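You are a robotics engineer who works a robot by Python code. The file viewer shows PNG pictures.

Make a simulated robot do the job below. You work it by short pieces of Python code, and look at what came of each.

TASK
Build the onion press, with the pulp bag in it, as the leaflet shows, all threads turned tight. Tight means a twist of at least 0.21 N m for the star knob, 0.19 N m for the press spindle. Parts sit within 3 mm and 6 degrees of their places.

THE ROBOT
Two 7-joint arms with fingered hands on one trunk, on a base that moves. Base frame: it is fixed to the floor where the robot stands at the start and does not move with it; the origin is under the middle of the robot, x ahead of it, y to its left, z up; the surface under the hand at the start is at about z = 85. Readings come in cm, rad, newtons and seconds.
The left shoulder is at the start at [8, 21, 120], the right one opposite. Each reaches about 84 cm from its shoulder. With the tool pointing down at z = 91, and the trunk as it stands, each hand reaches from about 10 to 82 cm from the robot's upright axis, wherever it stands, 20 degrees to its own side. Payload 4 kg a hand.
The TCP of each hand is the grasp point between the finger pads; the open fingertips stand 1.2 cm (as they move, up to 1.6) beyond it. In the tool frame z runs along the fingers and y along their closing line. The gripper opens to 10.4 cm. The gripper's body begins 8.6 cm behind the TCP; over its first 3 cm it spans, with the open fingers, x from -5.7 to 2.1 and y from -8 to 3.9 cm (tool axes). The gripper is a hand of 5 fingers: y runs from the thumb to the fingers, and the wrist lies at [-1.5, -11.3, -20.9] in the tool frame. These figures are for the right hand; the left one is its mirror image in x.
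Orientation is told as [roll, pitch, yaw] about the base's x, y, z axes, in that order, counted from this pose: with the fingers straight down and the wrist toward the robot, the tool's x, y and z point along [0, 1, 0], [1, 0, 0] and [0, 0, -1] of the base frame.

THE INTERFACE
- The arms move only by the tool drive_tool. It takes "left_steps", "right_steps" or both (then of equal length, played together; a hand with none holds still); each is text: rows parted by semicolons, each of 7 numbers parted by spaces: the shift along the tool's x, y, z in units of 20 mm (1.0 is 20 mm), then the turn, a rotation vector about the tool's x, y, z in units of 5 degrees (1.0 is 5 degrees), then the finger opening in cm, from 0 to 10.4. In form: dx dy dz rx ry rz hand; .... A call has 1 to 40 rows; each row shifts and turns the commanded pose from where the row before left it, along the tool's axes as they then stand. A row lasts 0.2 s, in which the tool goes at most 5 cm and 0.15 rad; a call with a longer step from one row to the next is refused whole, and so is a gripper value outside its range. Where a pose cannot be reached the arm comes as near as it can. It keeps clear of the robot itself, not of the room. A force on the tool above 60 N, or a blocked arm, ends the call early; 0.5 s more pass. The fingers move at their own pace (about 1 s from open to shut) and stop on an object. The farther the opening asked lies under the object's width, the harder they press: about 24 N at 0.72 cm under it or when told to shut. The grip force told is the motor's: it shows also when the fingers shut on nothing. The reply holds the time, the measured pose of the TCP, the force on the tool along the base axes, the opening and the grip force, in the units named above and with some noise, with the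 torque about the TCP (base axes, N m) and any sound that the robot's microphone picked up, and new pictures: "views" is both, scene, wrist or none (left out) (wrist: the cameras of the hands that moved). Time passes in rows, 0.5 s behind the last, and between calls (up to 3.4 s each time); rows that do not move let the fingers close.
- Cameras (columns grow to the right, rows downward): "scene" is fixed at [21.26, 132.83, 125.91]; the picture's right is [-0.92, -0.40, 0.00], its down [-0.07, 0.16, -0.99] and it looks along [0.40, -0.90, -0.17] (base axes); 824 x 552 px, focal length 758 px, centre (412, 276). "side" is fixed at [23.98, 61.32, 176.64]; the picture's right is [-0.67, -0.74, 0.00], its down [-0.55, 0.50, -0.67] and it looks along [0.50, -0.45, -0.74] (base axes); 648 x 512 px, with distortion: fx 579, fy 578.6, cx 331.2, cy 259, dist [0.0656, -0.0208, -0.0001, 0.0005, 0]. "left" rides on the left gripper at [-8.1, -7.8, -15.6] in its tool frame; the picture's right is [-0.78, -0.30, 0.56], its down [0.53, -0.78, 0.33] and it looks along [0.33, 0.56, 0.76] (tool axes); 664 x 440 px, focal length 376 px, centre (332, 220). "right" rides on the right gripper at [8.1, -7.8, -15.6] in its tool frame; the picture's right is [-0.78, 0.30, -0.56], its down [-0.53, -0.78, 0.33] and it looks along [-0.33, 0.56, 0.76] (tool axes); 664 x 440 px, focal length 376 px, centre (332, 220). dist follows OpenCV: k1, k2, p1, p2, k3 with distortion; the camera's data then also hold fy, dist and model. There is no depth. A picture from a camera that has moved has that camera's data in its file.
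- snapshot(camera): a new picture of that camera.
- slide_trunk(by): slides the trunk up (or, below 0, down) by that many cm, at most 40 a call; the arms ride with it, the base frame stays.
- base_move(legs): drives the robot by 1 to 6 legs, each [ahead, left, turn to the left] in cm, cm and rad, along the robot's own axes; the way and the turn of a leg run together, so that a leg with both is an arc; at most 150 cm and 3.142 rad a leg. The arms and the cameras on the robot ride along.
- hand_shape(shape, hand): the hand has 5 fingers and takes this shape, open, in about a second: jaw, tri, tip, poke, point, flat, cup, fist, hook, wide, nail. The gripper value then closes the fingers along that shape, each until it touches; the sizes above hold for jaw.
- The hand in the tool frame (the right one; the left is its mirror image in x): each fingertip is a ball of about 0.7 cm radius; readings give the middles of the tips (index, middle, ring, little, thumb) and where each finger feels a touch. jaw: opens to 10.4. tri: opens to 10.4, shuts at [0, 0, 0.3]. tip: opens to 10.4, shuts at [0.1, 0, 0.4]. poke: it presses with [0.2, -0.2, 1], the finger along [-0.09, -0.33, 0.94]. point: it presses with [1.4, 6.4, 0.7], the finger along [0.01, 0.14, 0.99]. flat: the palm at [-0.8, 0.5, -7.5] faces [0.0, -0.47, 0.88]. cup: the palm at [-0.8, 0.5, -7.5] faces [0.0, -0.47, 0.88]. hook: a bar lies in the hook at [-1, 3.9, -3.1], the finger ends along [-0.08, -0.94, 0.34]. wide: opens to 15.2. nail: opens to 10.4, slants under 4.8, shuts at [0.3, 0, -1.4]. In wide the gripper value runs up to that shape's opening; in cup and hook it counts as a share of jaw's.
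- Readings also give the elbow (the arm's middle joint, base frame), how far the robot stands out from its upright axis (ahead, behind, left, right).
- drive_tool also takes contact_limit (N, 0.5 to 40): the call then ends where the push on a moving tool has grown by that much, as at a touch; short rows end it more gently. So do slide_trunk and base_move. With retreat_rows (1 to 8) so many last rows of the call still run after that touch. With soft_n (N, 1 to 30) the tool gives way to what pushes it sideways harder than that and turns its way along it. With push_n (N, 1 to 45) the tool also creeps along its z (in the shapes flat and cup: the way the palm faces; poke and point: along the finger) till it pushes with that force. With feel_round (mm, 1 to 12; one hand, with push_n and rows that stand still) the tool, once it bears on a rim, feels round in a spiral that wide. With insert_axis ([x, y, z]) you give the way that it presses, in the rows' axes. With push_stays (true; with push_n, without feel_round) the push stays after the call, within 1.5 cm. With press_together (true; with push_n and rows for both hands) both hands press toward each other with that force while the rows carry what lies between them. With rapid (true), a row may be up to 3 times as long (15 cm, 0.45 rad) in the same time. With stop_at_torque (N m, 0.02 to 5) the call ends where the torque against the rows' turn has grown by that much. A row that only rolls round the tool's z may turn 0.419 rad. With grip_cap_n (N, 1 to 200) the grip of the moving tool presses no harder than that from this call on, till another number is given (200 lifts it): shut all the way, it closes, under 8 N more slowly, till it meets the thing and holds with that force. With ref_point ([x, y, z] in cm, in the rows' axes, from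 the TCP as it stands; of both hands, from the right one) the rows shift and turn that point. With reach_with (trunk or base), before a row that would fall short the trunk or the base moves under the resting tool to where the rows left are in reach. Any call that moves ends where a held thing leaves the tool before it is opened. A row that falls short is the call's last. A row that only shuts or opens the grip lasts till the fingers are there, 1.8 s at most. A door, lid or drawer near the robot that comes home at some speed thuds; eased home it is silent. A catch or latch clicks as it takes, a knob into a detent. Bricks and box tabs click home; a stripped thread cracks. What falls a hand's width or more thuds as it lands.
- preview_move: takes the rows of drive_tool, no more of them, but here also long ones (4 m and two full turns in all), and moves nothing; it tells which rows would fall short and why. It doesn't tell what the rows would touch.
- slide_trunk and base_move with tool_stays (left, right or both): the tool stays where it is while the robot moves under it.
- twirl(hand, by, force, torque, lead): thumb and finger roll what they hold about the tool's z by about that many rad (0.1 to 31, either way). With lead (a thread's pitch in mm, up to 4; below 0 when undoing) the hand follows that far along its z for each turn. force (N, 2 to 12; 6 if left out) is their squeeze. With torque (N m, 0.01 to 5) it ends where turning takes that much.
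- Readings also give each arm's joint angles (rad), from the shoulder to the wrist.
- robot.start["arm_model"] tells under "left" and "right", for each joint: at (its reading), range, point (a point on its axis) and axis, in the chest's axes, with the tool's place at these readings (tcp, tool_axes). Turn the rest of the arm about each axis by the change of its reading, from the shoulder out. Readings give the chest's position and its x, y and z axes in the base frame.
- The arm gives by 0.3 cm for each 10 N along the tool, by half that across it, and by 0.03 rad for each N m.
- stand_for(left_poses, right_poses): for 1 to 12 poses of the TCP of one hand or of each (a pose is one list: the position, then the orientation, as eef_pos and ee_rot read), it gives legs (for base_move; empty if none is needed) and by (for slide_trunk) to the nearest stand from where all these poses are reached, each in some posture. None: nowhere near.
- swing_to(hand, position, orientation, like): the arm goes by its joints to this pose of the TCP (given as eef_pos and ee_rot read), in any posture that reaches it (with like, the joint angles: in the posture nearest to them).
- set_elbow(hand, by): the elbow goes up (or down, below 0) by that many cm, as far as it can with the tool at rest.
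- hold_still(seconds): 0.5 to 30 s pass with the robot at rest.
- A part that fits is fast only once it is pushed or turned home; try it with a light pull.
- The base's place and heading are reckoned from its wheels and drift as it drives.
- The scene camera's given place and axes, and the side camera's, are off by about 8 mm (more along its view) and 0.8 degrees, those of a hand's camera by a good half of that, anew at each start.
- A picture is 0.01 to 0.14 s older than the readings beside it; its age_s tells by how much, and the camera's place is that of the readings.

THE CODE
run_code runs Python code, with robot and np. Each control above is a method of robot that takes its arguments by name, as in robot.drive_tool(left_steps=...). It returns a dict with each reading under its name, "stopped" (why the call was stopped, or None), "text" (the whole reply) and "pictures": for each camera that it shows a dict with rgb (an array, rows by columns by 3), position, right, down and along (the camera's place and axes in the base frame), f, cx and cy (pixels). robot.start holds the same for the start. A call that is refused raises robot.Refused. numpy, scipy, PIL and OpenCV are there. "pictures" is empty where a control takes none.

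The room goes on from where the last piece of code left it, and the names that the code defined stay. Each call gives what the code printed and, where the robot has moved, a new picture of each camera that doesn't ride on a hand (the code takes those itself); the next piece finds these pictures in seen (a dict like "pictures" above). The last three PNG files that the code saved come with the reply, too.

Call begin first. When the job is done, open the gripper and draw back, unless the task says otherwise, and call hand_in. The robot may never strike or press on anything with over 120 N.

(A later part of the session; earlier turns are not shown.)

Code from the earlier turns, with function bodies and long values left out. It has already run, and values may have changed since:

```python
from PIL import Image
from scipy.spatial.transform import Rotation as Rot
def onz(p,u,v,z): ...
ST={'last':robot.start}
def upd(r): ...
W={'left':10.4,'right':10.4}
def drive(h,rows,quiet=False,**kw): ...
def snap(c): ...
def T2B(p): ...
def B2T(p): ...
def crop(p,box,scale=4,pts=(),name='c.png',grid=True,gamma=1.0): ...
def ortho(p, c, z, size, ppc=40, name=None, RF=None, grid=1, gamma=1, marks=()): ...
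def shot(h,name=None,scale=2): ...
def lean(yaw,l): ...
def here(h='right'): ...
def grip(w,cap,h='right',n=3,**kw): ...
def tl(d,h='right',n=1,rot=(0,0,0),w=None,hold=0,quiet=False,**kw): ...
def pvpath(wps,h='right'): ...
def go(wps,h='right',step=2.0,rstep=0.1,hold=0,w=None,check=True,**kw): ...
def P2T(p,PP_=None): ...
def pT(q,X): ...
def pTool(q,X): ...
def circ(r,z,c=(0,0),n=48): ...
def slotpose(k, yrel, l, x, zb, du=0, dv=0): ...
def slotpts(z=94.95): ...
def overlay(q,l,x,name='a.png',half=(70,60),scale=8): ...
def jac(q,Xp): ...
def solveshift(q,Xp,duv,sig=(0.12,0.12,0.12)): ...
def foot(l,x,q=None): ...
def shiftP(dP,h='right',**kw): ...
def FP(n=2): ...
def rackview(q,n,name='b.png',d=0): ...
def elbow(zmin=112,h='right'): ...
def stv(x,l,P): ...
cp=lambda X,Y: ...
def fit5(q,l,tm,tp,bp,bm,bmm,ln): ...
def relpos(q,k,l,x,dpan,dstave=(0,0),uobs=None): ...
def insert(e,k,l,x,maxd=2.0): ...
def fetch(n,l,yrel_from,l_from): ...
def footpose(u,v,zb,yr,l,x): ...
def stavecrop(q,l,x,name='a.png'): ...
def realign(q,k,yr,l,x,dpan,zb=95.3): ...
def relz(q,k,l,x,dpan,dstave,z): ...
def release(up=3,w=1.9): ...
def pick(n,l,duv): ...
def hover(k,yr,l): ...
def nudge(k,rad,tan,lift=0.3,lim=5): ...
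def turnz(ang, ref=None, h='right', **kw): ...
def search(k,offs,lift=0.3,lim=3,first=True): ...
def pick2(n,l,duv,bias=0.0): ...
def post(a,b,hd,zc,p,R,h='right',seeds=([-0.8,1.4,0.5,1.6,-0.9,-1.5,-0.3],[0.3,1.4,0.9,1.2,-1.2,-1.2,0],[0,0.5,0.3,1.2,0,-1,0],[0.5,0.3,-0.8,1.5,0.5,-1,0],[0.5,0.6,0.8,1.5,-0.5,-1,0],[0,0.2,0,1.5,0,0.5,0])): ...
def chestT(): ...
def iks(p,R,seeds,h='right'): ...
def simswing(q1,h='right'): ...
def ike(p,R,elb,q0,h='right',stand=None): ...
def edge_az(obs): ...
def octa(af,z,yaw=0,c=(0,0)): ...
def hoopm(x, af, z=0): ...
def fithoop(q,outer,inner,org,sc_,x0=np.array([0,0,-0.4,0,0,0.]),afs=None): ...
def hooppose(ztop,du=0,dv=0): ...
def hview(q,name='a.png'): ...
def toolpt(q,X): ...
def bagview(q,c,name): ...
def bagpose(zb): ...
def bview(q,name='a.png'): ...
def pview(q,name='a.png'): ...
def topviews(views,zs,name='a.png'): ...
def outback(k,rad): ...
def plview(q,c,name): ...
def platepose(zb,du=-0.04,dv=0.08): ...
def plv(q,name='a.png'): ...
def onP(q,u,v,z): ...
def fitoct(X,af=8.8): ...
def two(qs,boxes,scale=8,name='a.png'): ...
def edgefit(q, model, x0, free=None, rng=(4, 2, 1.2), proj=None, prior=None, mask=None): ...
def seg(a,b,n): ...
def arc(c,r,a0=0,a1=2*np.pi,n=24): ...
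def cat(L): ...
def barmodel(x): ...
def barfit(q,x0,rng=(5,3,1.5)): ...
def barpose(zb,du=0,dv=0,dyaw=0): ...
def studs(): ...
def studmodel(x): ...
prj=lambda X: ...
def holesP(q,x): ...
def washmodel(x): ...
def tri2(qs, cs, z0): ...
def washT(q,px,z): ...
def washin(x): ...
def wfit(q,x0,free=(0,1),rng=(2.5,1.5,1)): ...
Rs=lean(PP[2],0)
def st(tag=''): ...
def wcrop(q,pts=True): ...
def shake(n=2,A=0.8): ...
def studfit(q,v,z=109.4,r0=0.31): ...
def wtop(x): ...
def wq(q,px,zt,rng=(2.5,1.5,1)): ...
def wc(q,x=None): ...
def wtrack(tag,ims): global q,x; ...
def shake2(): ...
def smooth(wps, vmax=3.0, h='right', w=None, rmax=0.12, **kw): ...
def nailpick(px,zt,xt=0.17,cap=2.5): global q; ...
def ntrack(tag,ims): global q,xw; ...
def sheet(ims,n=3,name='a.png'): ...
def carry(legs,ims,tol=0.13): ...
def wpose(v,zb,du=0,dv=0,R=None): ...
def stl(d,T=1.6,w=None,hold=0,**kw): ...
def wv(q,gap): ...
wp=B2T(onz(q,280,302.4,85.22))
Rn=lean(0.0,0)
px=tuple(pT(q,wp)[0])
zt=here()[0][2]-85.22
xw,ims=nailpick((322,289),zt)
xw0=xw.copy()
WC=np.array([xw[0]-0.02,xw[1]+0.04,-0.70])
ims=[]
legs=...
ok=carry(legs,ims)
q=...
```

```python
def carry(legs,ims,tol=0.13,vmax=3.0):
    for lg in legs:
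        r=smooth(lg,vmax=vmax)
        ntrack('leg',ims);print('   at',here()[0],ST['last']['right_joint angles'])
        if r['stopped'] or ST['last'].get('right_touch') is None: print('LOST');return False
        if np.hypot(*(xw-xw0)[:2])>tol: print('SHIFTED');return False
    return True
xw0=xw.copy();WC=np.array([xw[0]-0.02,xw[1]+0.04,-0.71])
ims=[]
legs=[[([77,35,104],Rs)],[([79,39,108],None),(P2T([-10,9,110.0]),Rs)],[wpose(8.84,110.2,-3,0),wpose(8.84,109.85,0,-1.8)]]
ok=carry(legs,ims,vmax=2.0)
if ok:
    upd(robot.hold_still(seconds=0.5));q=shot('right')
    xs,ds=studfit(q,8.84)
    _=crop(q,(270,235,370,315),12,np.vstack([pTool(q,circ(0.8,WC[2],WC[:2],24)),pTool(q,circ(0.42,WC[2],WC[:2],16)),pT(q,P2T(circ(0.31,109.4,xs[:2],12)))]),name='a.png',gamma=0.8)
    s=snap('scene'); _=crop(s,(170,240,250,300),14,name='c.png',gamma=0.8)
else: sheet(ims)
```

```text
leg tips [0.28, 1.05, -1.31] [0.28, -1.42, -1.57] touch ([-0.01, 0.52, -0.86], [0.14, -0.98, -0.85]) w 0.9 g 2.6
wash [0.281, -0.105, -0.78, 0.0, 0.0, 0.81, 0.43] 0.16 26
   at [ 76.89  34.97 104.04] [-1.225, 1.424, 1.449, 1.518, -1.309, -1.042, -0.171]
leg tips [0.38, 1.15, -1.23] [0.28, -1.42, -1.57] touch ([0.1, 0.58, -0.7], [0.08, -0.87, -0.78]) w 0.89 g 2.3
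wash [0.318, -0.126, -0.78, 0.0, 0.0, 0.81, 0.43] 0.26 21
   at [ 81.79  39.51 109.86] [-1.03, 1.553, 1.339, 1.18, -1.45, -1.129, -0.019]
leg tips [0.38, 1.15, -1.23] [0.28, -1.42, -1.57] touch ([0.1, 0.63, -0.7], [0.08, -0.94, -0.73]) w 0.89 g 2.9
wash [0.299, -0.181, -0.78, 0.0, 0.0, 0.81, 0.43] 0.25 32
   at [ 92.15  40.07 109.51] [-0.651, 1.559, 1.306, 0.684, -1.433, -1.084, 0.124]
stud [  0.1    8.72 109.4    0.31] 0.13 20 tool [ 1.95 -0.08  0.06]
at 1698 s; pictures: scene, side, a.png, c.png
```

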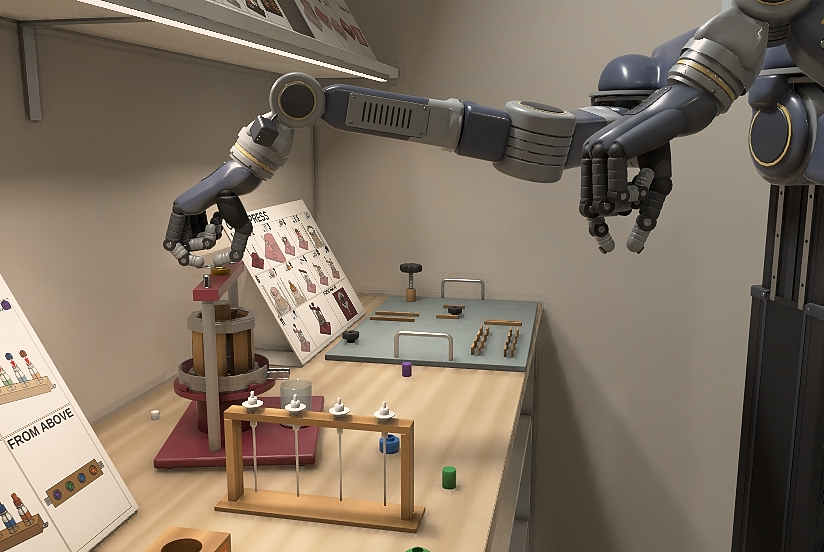

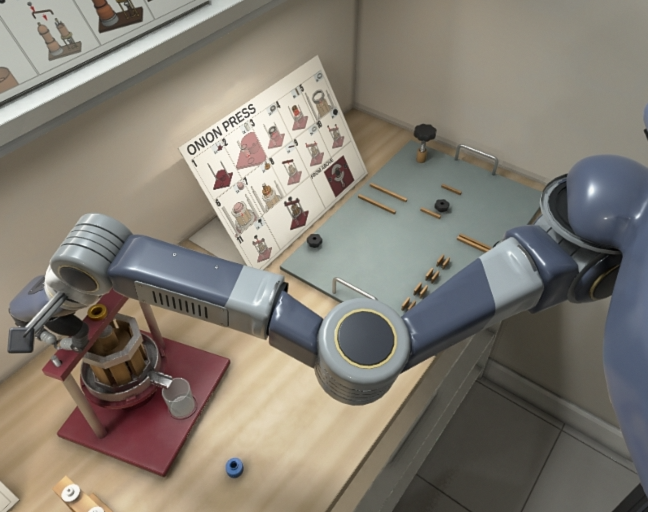

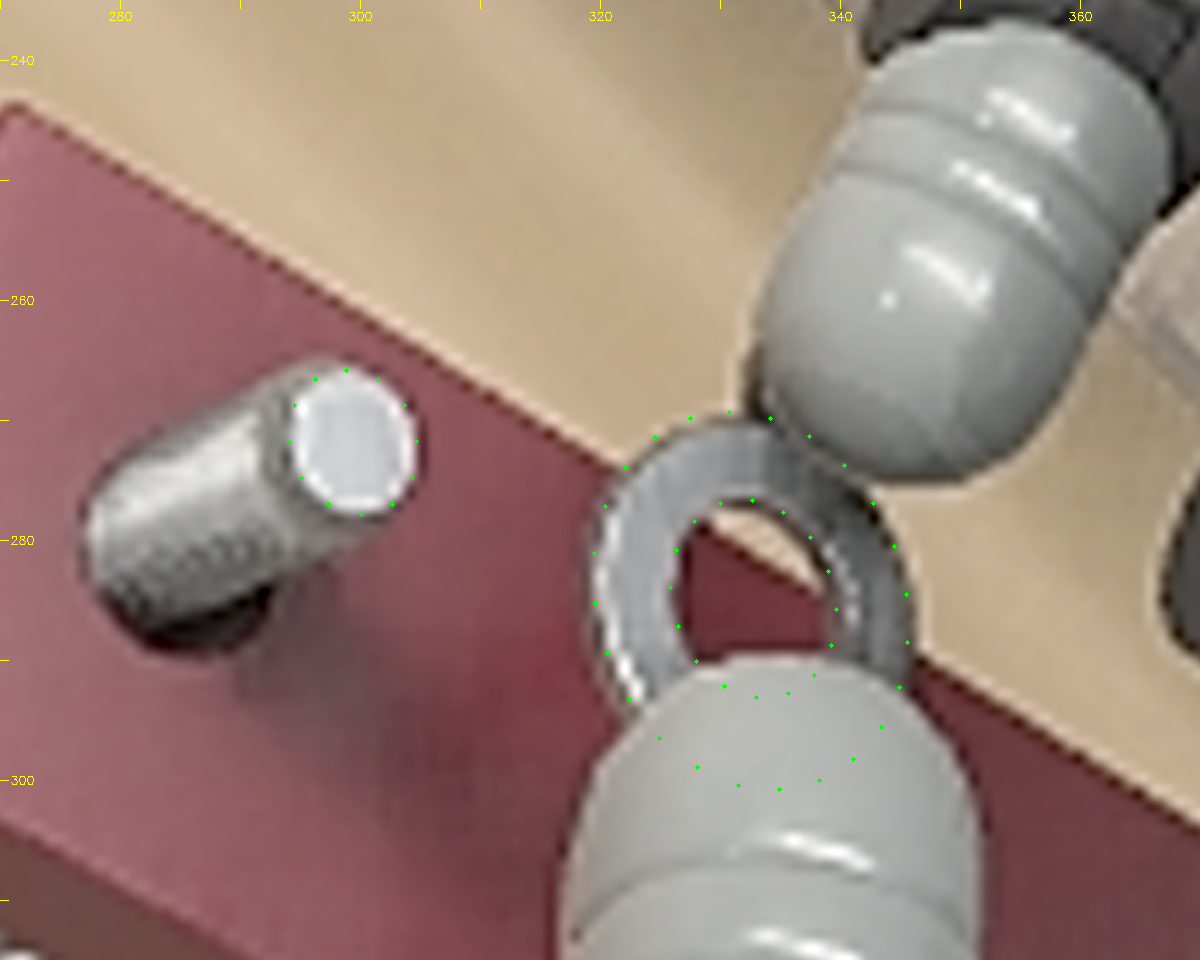

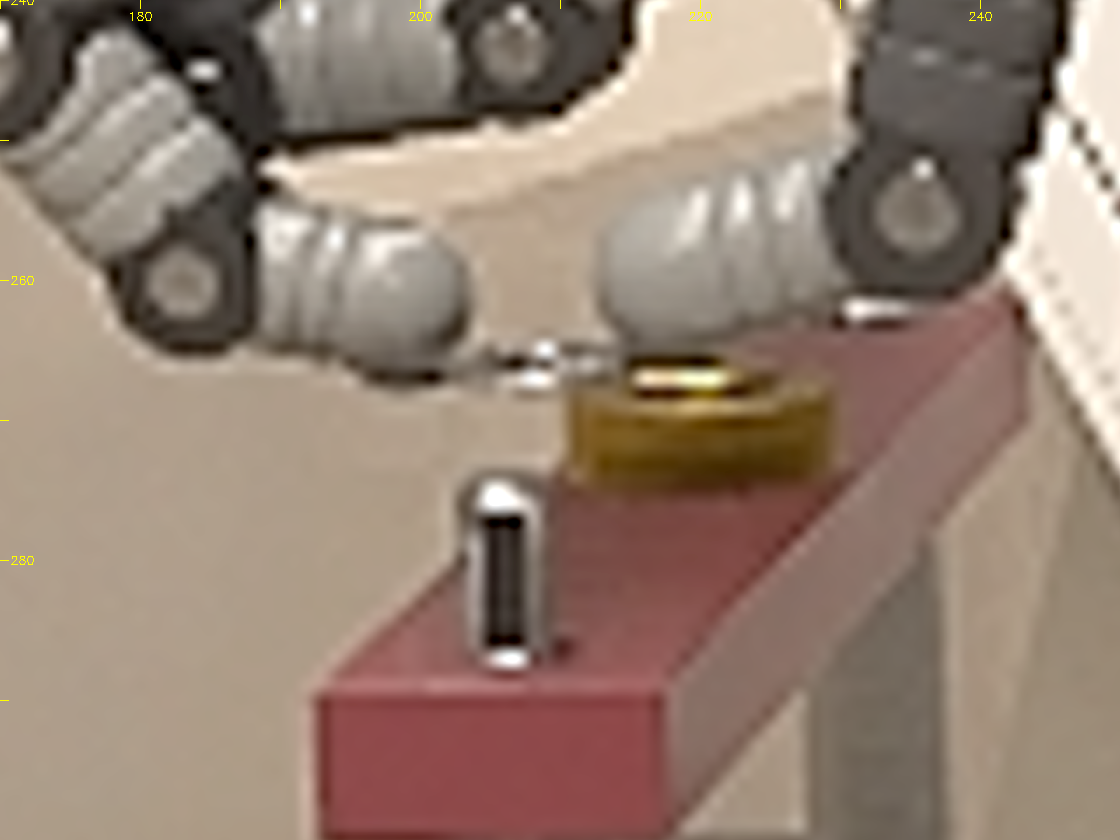

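```python
WC=np.array([0.295,-0.13,-0.71])
stl([1.69,-0.02,0.1],2.4);stl([0,0,0.35],1.4)
q=shot('right');st();i1=wv(q,0.2)
s=snap('scene'); i2=crop(s,(185,250,227,292),16,name=None,gamma=0.8)
Image.fromarray(np.hstack([i1,i2])).save('a.png');print(toolpt(q,WC));xw=wfit(q,xw)
```

```text
tips [0.38, 1.15, -1.23] [0.28, -1.42, -1.57] touch ([0.06, 0.59, -0.68], [0.13, -0.92, -0.85]) w 0.89 g 1.9
[ -0.06   8.71 109.68]
wash [0.353, -0.154, -0.78, 0.0, 0.0, 0.81, 0.43] 0.23 32
at 1703 s; pictures: scene, side, a.png
```

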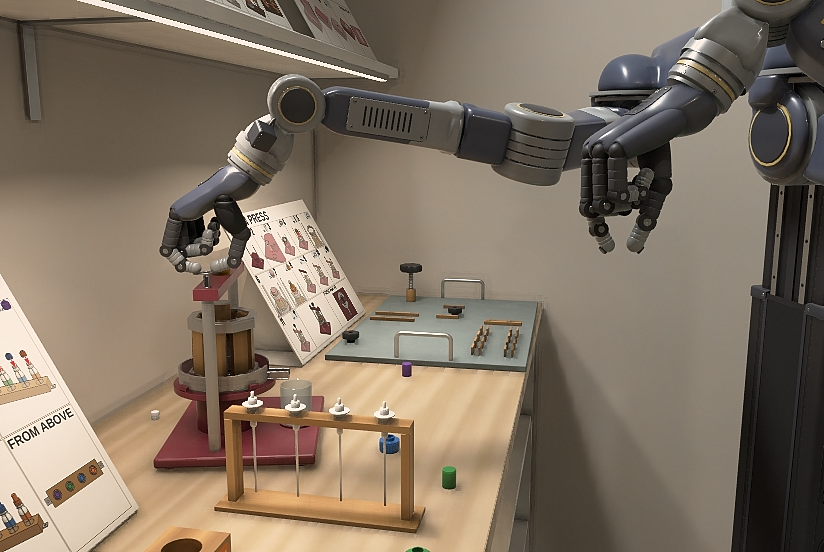

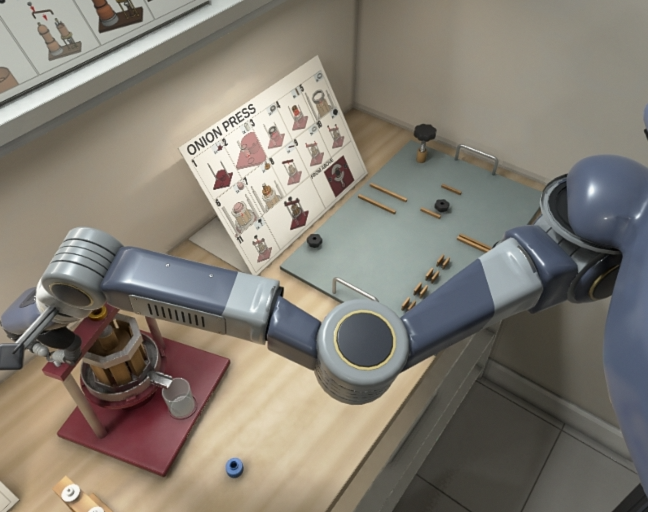

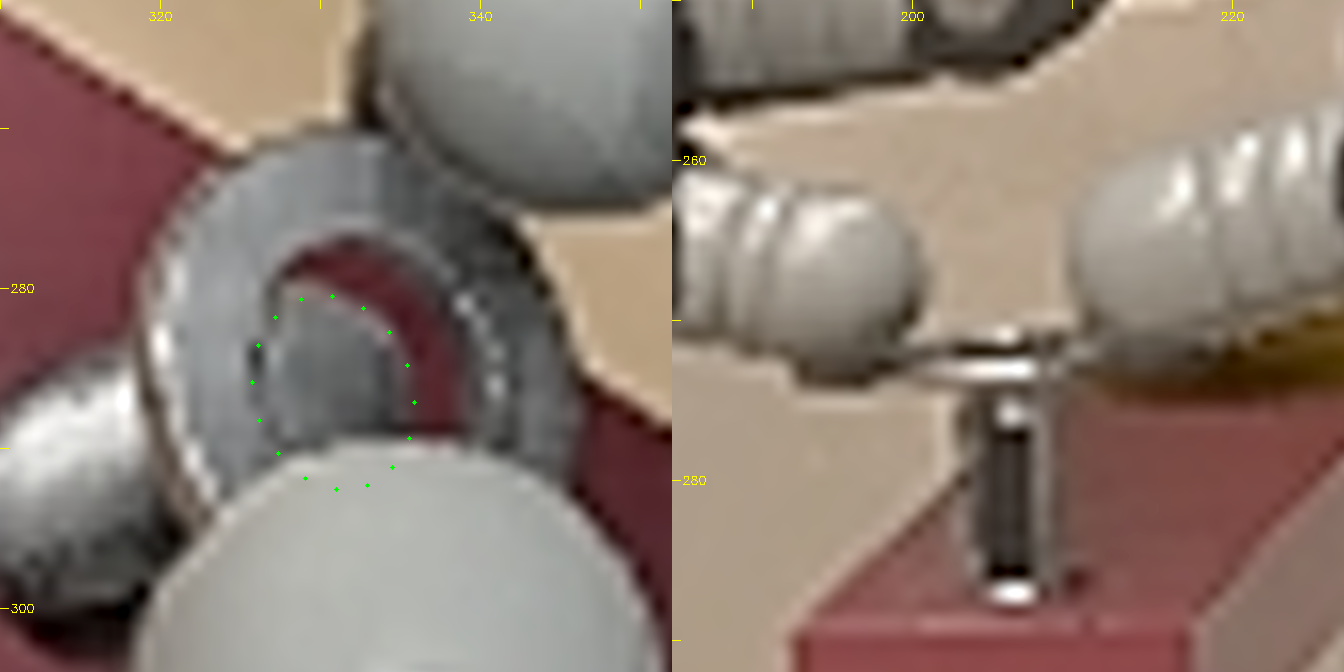

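```python
stl([0,0,0.22],1.4)
q=shot('right');st();i1=wv(q,0.0)
s=snap('scene'); i2=crop(s,(185,250,227,292),16,name=None,gamma=0.8)
Image.fromarray(np.hstack([i1,i2])).save('a.png');print(toolpt(q,WC),ST['last']['right_mean force'])
```

```text
tips [0.38, 1.15, -1.23] [0.28, -1.42, -1.57] touch ([0.09, 0.56, -0.72], [0.1, -0.88, -0.81]) w 0.89 g 2.8
[ -0.04   8.75 109.36] [0.3, -0.31, -0.37]
at 1705 s; pictures: scene, side, a.png
```

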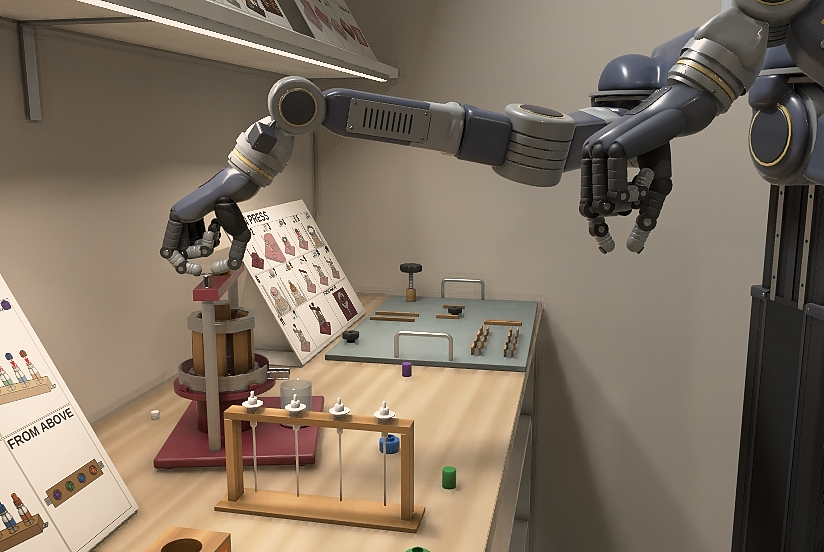

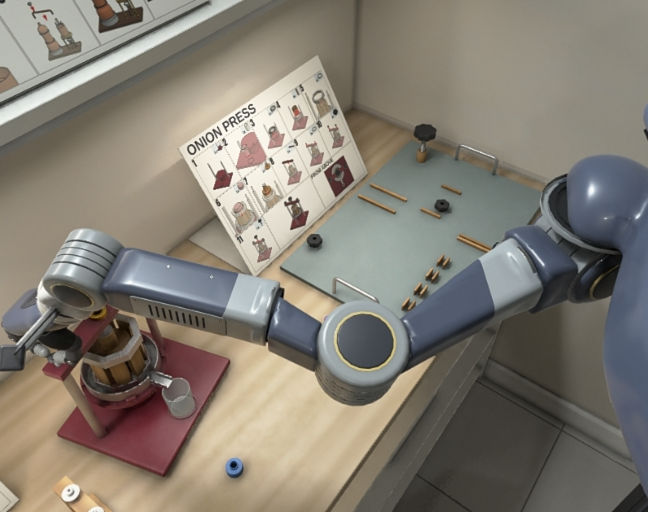

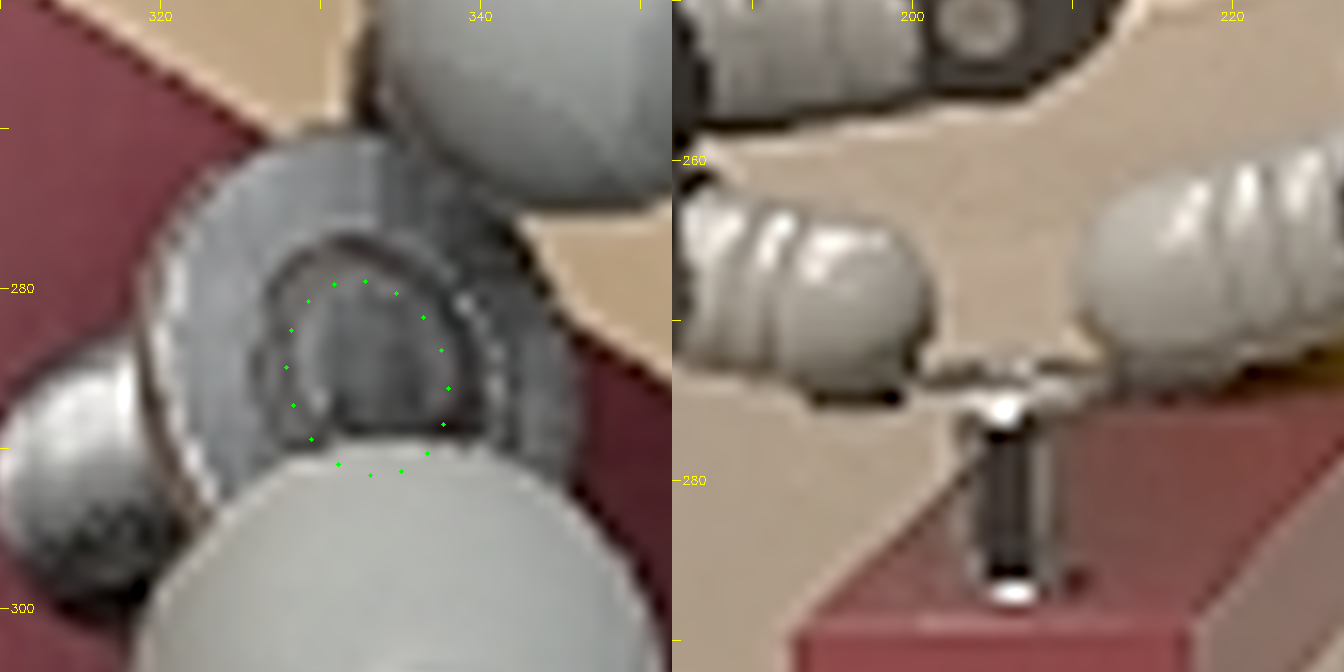

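```python
r=stl([0,0,1.15],4.0,contact_limit=2.0);st();print(toolpt(shot('right'),WC))
s=snap('scene'); i0=crop(s,(185,255,230,300),16,name=None,gamma=0.8)
r=drive('right',[[0,0,0,0,0,0,w] for w in (1.2,1.6,2.0,2.4,2.4,2.4)],quiet=True)
stl([0,0,-2.5],1.6)
tl([-2,0,0],n=2,hold=1,quiet=True)
q=shot('right');i1=crop(q,(245,235,335,325),8,name=None,gamma=0.9)
s=snap('scene'); i2=crop(s,(185,255,230,300),16,name=None,gamma=0.8)
Image.fromarray(np.hstack([i1,i2])).save('a.png')
```

```text
tips [0.38, 1.15, -1.23] [0.28, -1.42, -1.57] touch ([0.13, 0.61, -0.65], [0.1, -0.89, -0.81]) w 0.89 g 2.5
[  0.02   8.81 108.1 ]
at 1715 s; pictures: scene, side, a.png
```

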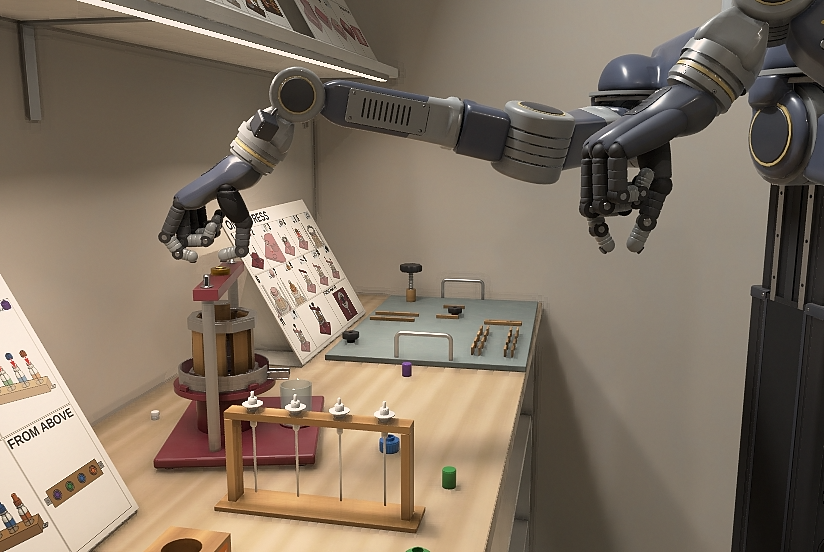

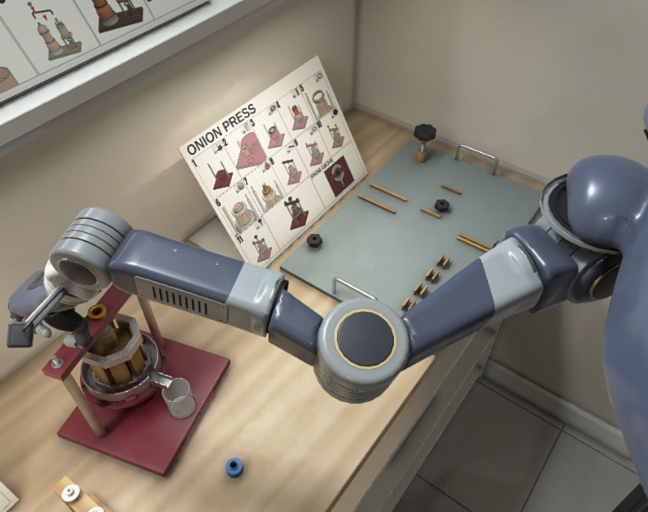

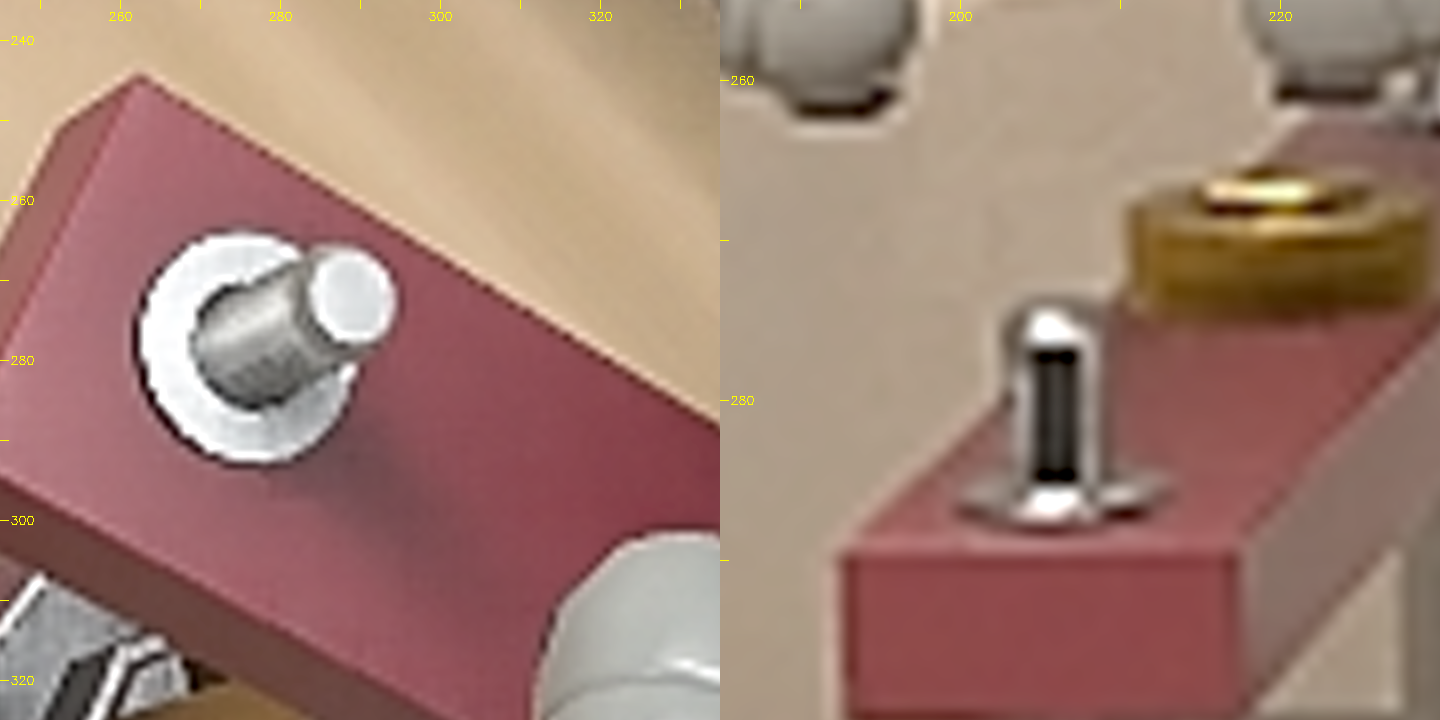

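```python
r=go([(P2T([-8,4,112]),Rs),(np.array([80,10,108.]),lean(0,0)),(np.array([85,-14,96.]),lean(-0.3,0))],hold=1,quiet=True)
upd(robot.hand_shape(shape='tip',hand='right'));W['right']=ST['last']['right_width']
r=go([(np.array([87,-16,92.]),lean(-0.3,0))],w=4.6,hold=3,quiet=True)
qk1=shot('right','a.png')
r=go([(np.array([86.5,-10,91.]),lean(-0.9,0))],hold=3,quiet=True)
qk2=shot('right','b.png')
print(ST['last']['right_joint angles'],B2T(ST['last']['right_elbow']))
Image.fromarray(np.hstack([ortho(qq,(90.5,-12.9),88.1,6,110,None,gamma=0.6) for qq in (qk1,qk2)])).save('c.png')
```

```text
every row is in reach
every row is in reach
every row is in reach
[-0.374, 1.319, 1.812, 1.538, -1.4, -0.681, 0.127] [ 59.82  20.92 118.48]
at 1728 s; pictures: scene, side, a.png, b.png, c.png
```

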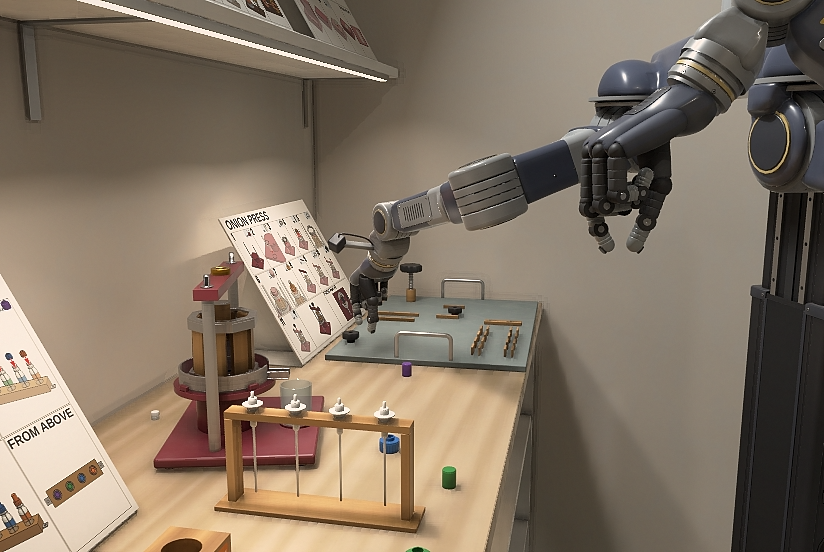

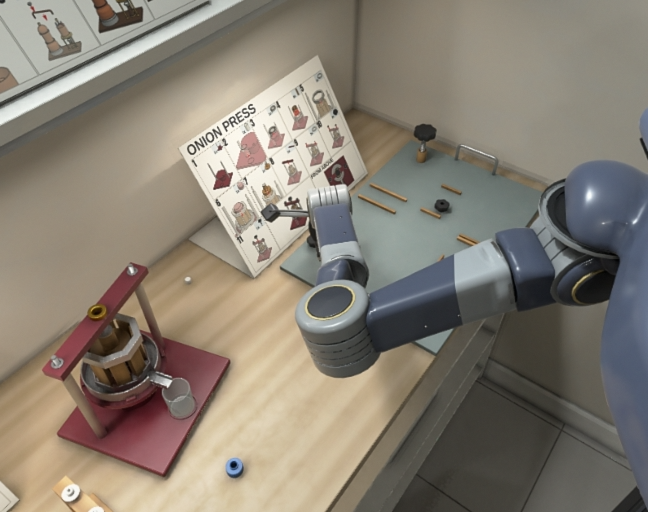

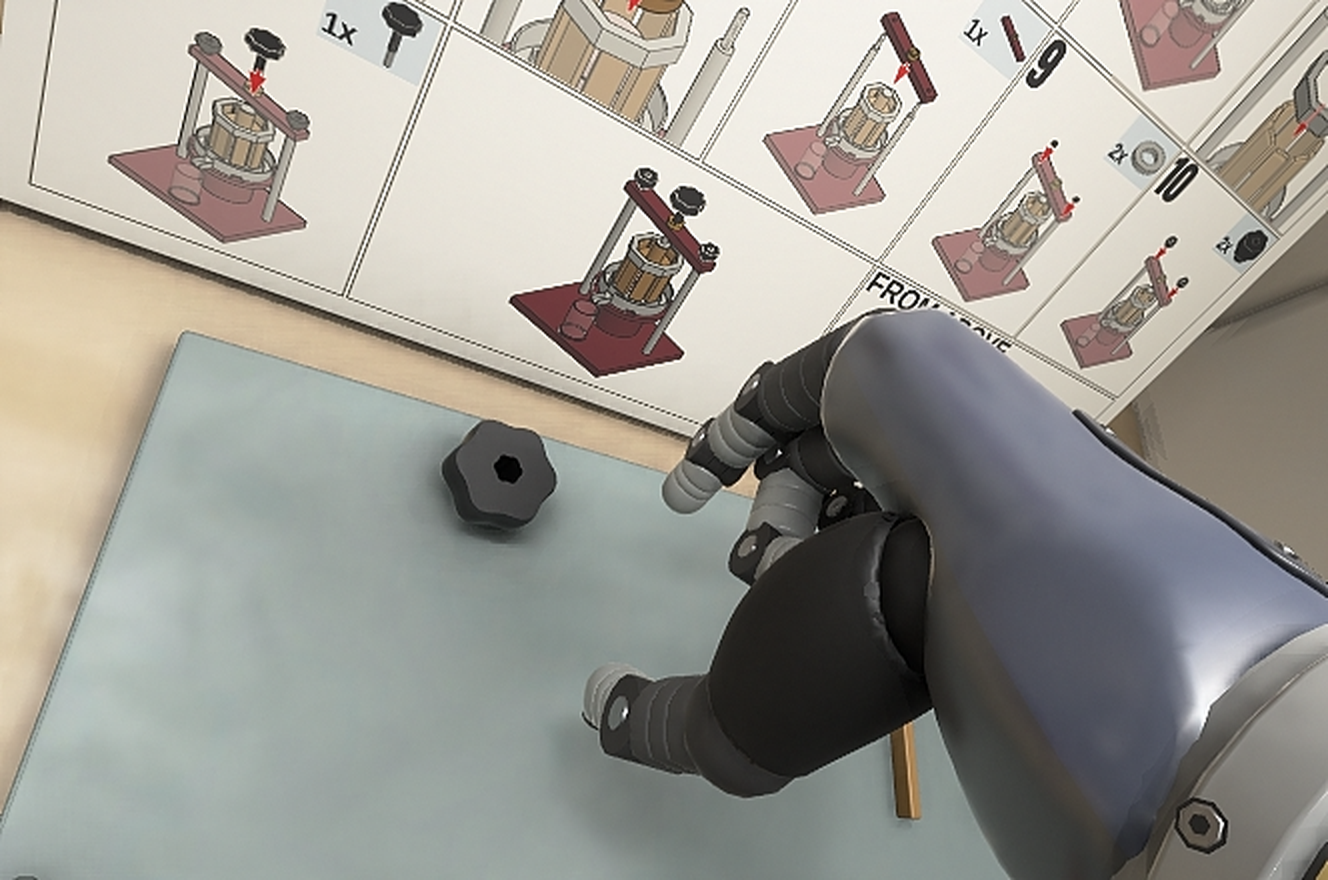

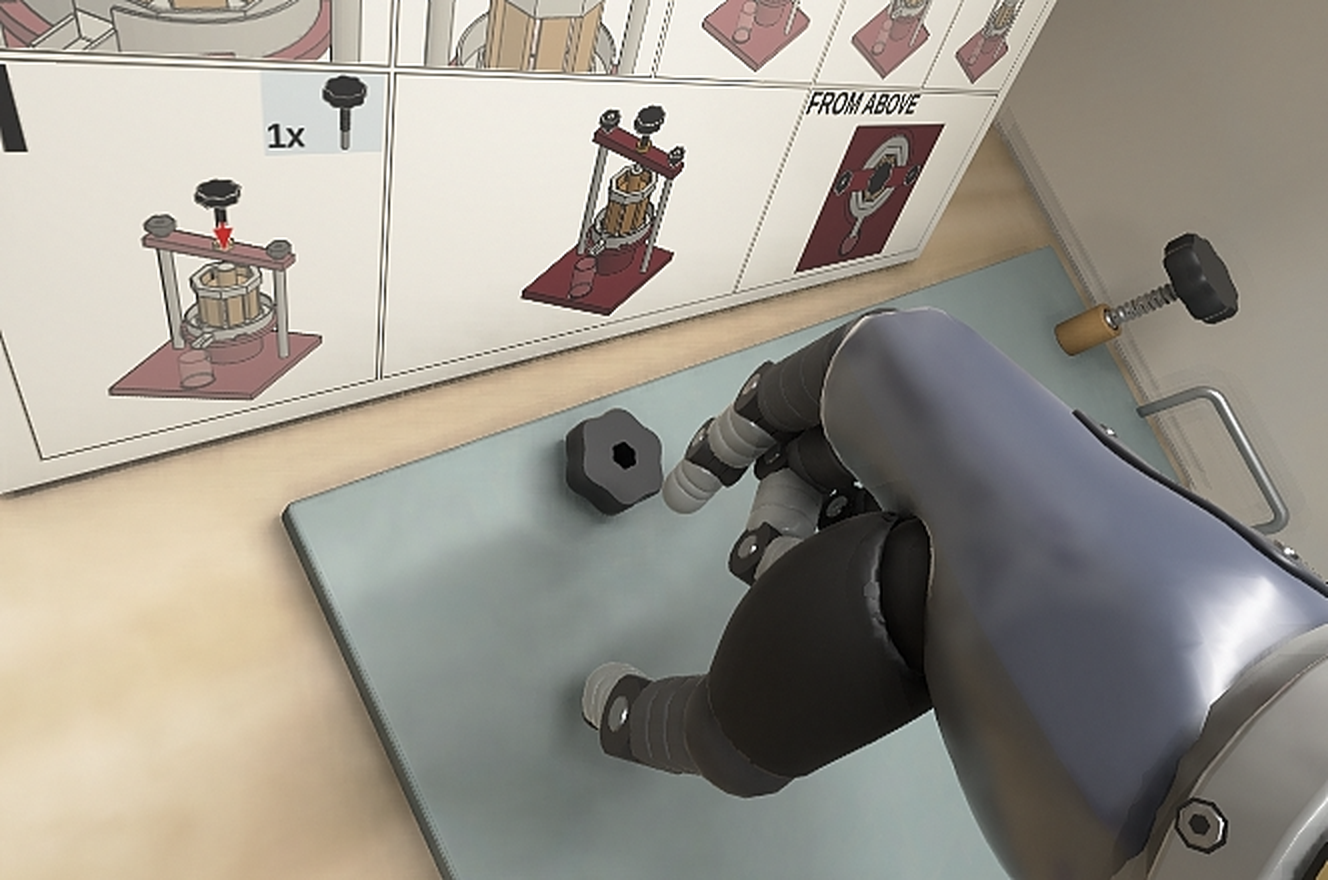

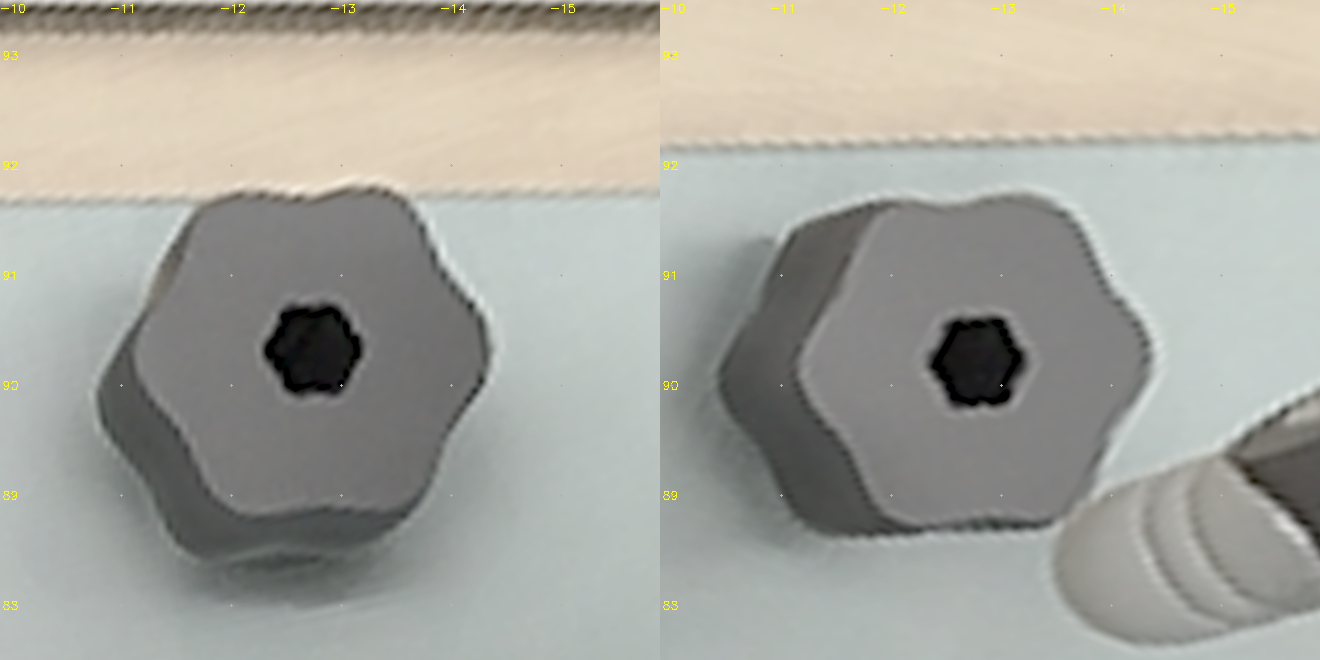

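```python
KP=tri2((qk1,qk2),[(90.33,-12.74),(90.2,-12.79)],88.1);print(KP)
def lob(z,phi,r0,ra,a0,a1,n,N=6):
    t=np.linspace(a0,a1,n);f=lambda t:np.c_[(r0+ra*np.cos(N*(t-phi)))*np.cos(t),(r0+ra*np.cos(N*(t-phi)))*np.sin(t),z+0*t]
    P=f(t);Tn=f(t+1e-3)-P;return P,Tn/np.linalg.norm(Tn,axis=1)[:,None]
def knobm(x):
    # tool frame; x: centre of top face, tilt rx, ry, phi, r0, ra, head thickness, hole r
    P,Tn=cat([lob(0,x[5],x[6],x[7],-1.15,1.25,18),lob(0,x[5],x[6],x[7],1.95,3.9,14),lob(x[8],x[5],x[6],x[7],-1.0,0.2,10),arc([0,0,0],x[9],n=12)])
    Rm=Rot.from_rotvec([x[3],x[4],0]).as_matrix();return P@Rm.T+x[:3],Tn@Rm.T
def kfit(q,x0,free=(0,1,5),rng=(3,2,1)):
    x,e,n,t=edgefit(q,knobm,x0,free=list(free),rng=rng);print('knob',x.round(3).tolist(),e,n);return x
def kc(q,x=None,sc=7): return crop(q,(285,245,375,335),sc,() if x is None else pTool(q,knobm(x)[0]),name=None,gamma=0.6)
Rk1=lean(0.04,0)
r=go([(np.array([88,-12.5,92.5]),lean(-0.4,0)),(KP+[0,0,1.9]-Rk1@[0.05,-0.05,0],Rk1)],w=4.2,hold=3,step=1.0,quiet=True)
q=shot('right');d=q['R'].T@(T2B(KP)-q['tcp']);print(d)
xk=kfit(q,np.r_[d,0,0,0,1.51,0.09,1.1,0.42],rng=(4,2,1));xk=kfit(q,xk,(0,1,5,6,7,8,9),rng=(2,1))
Image.fromarray(kc(q,xk,11)).save('a.png')
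s=snap('scene'); _=crop(s,(320,300,390,360),14,name='c.png',gamma=0.7)
```

```text
[ 90.19 -12.63  88.35]
every row is in reach
[ 0.08 -0.14  2.02]
knob [-0.019, -0.055, 2.022, 0.0, 0.0, -0.002, 1.51, 0.09, 1.1, 0.42] 0.21 47
knob [-0.026, -0.051, 2.022, 0.0, 0.0, -0.0, 1.506, 0.101, 1.168, 0.429] 0.21 47
at 1731 s; pictures: scene, side, a.png, c.png
```

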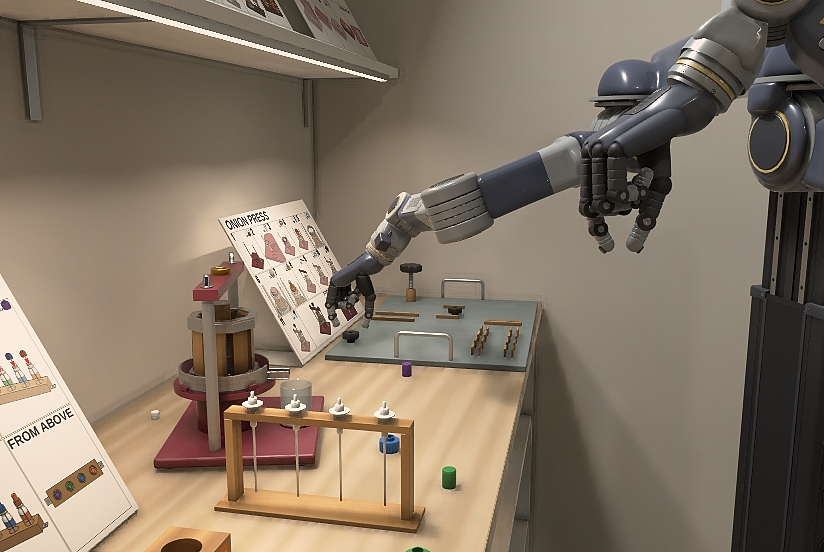

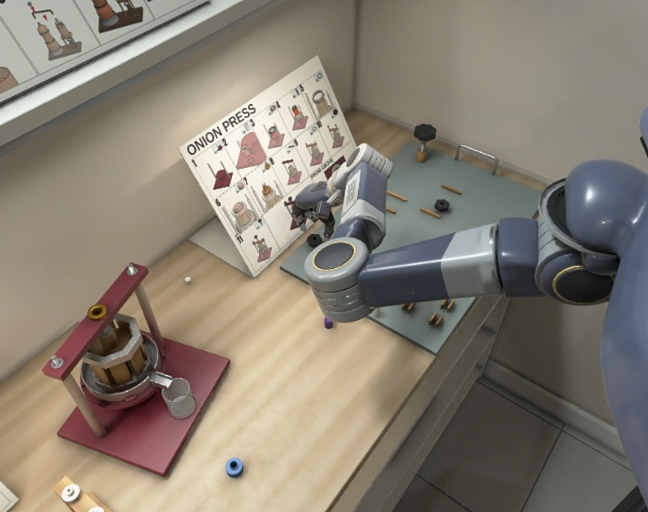

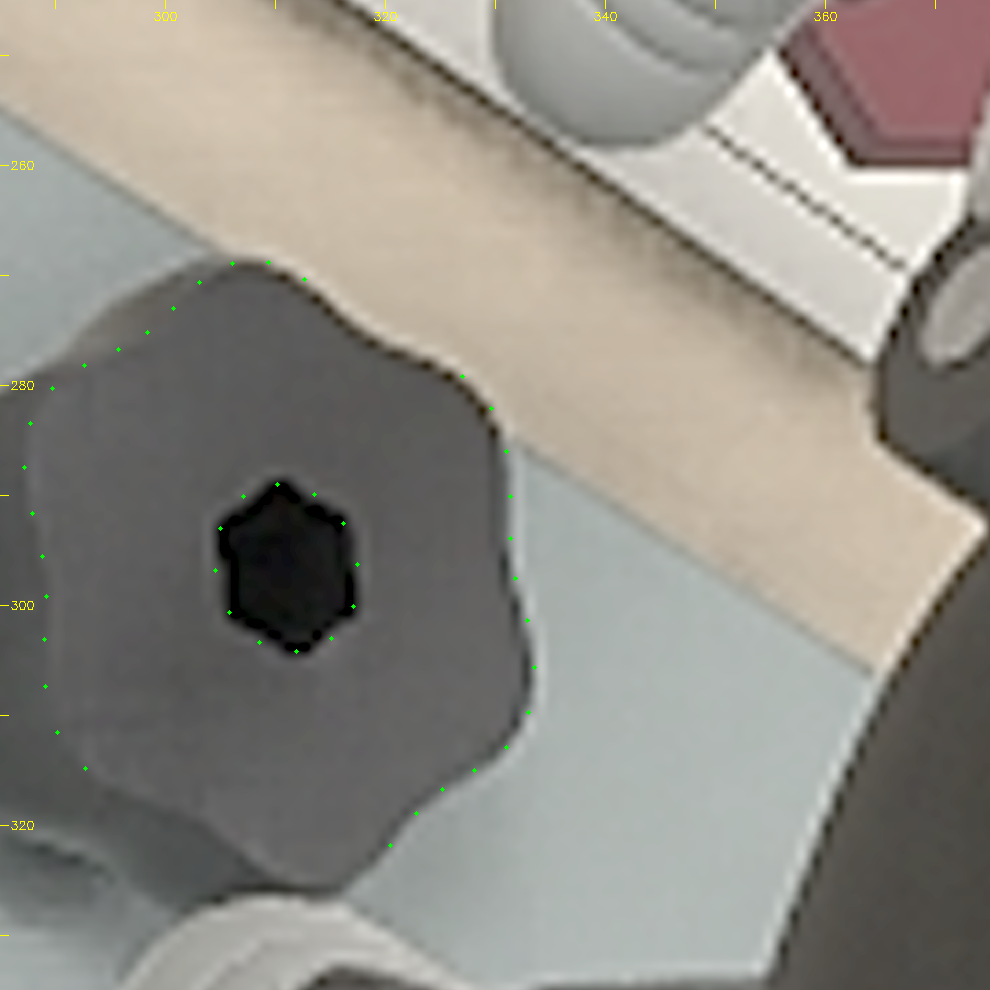

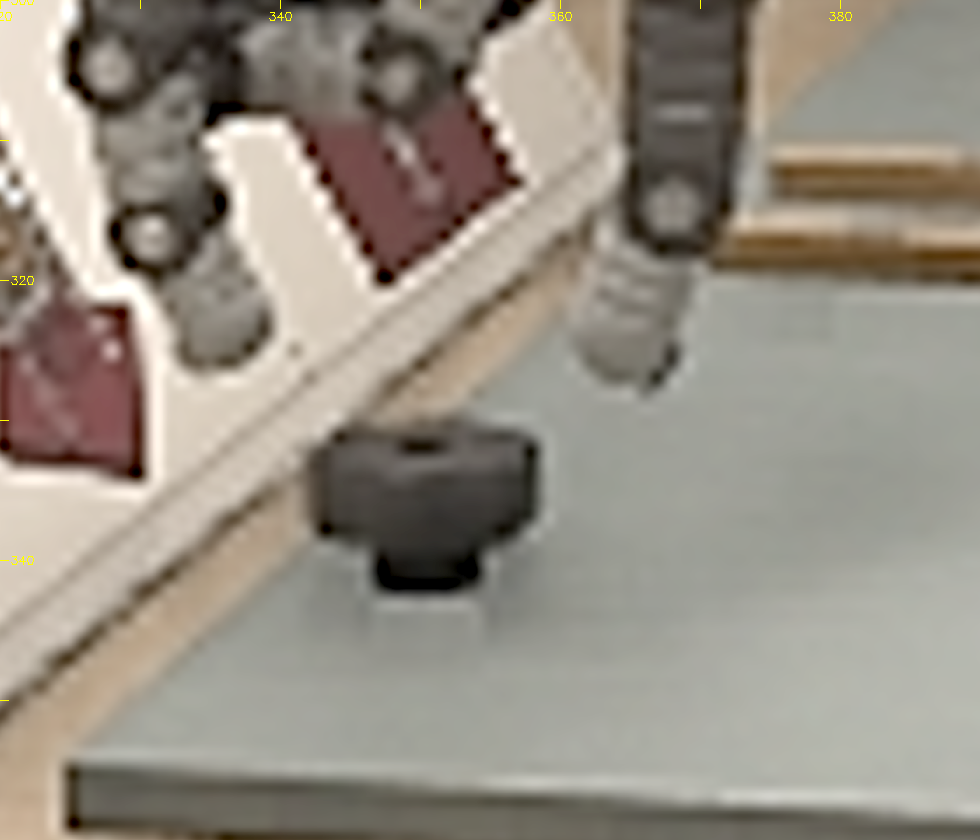

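```python
tl([xk[0]-0.06,xk[1]+0.08,0],n=1,quiet=True)
r=stl([0,0,2.25],2.4,contact_limit=3,hold=1)
q=shot('right');xk[:3]=[0.06,-0.08,-0.23];xk=kfit(q,xk);ims=[kc(q,xk)]
r=grip(0,6,n=4,quiet=True);st('shut')
q=shot('right');xk=kfit(q,xk);ims.append(kc(q,xk))
r=stl([0,0,-1.0],1.6,hold=1);st('lift')
q=shot('right');xk=kfit(q,xk);kfit(q,xk,(0,1,2,3,4,5));ims.append(kc(q,xk))
sheet(ims)
s=snap('scene'); _=crop(s,(320,300,390,360),14,name='c.png',gamma=0.7)
```

```text
knob [-0.062, -0.135, -0.23, 0.0, 0.0, 0.003, 1.506, 0.101, 1.168, 0.429] 0.23 44
shut tips [0.02, 1.79, 0.46] [-0.04, -2.11, 0.3] touch ([-0.03, 1.27, 0.38], [-0.04, -1.61, 0.28]) w 2.49 g 6.0
knob [-0.077, -0.152, -0.23, 0.0, 0.0, -0.005, 1.506, 0.101, 1.168, 0.429] 0.23 51
lift tips [0.02, 1.79, 0.46] [-0.04, -2.11, 0.3] touch ([0.05, 1.32, 0.41], [0.04, -1.63, 0.23]) w 2.49 g 5.7
knob [-0.066, -0.139, -0.23, 0.0, 0.0, -0.004, 1.506, 0.101, 1.168, 0.429] 0.23 50
knob [-0.037, -0.174, -0.298, -0.012, 0.026, -0.016, 1.506, 0.101, 1.168, 0.429] 0.2 52
at 1740 s; pictures: scene, side, a.png, c.png
```

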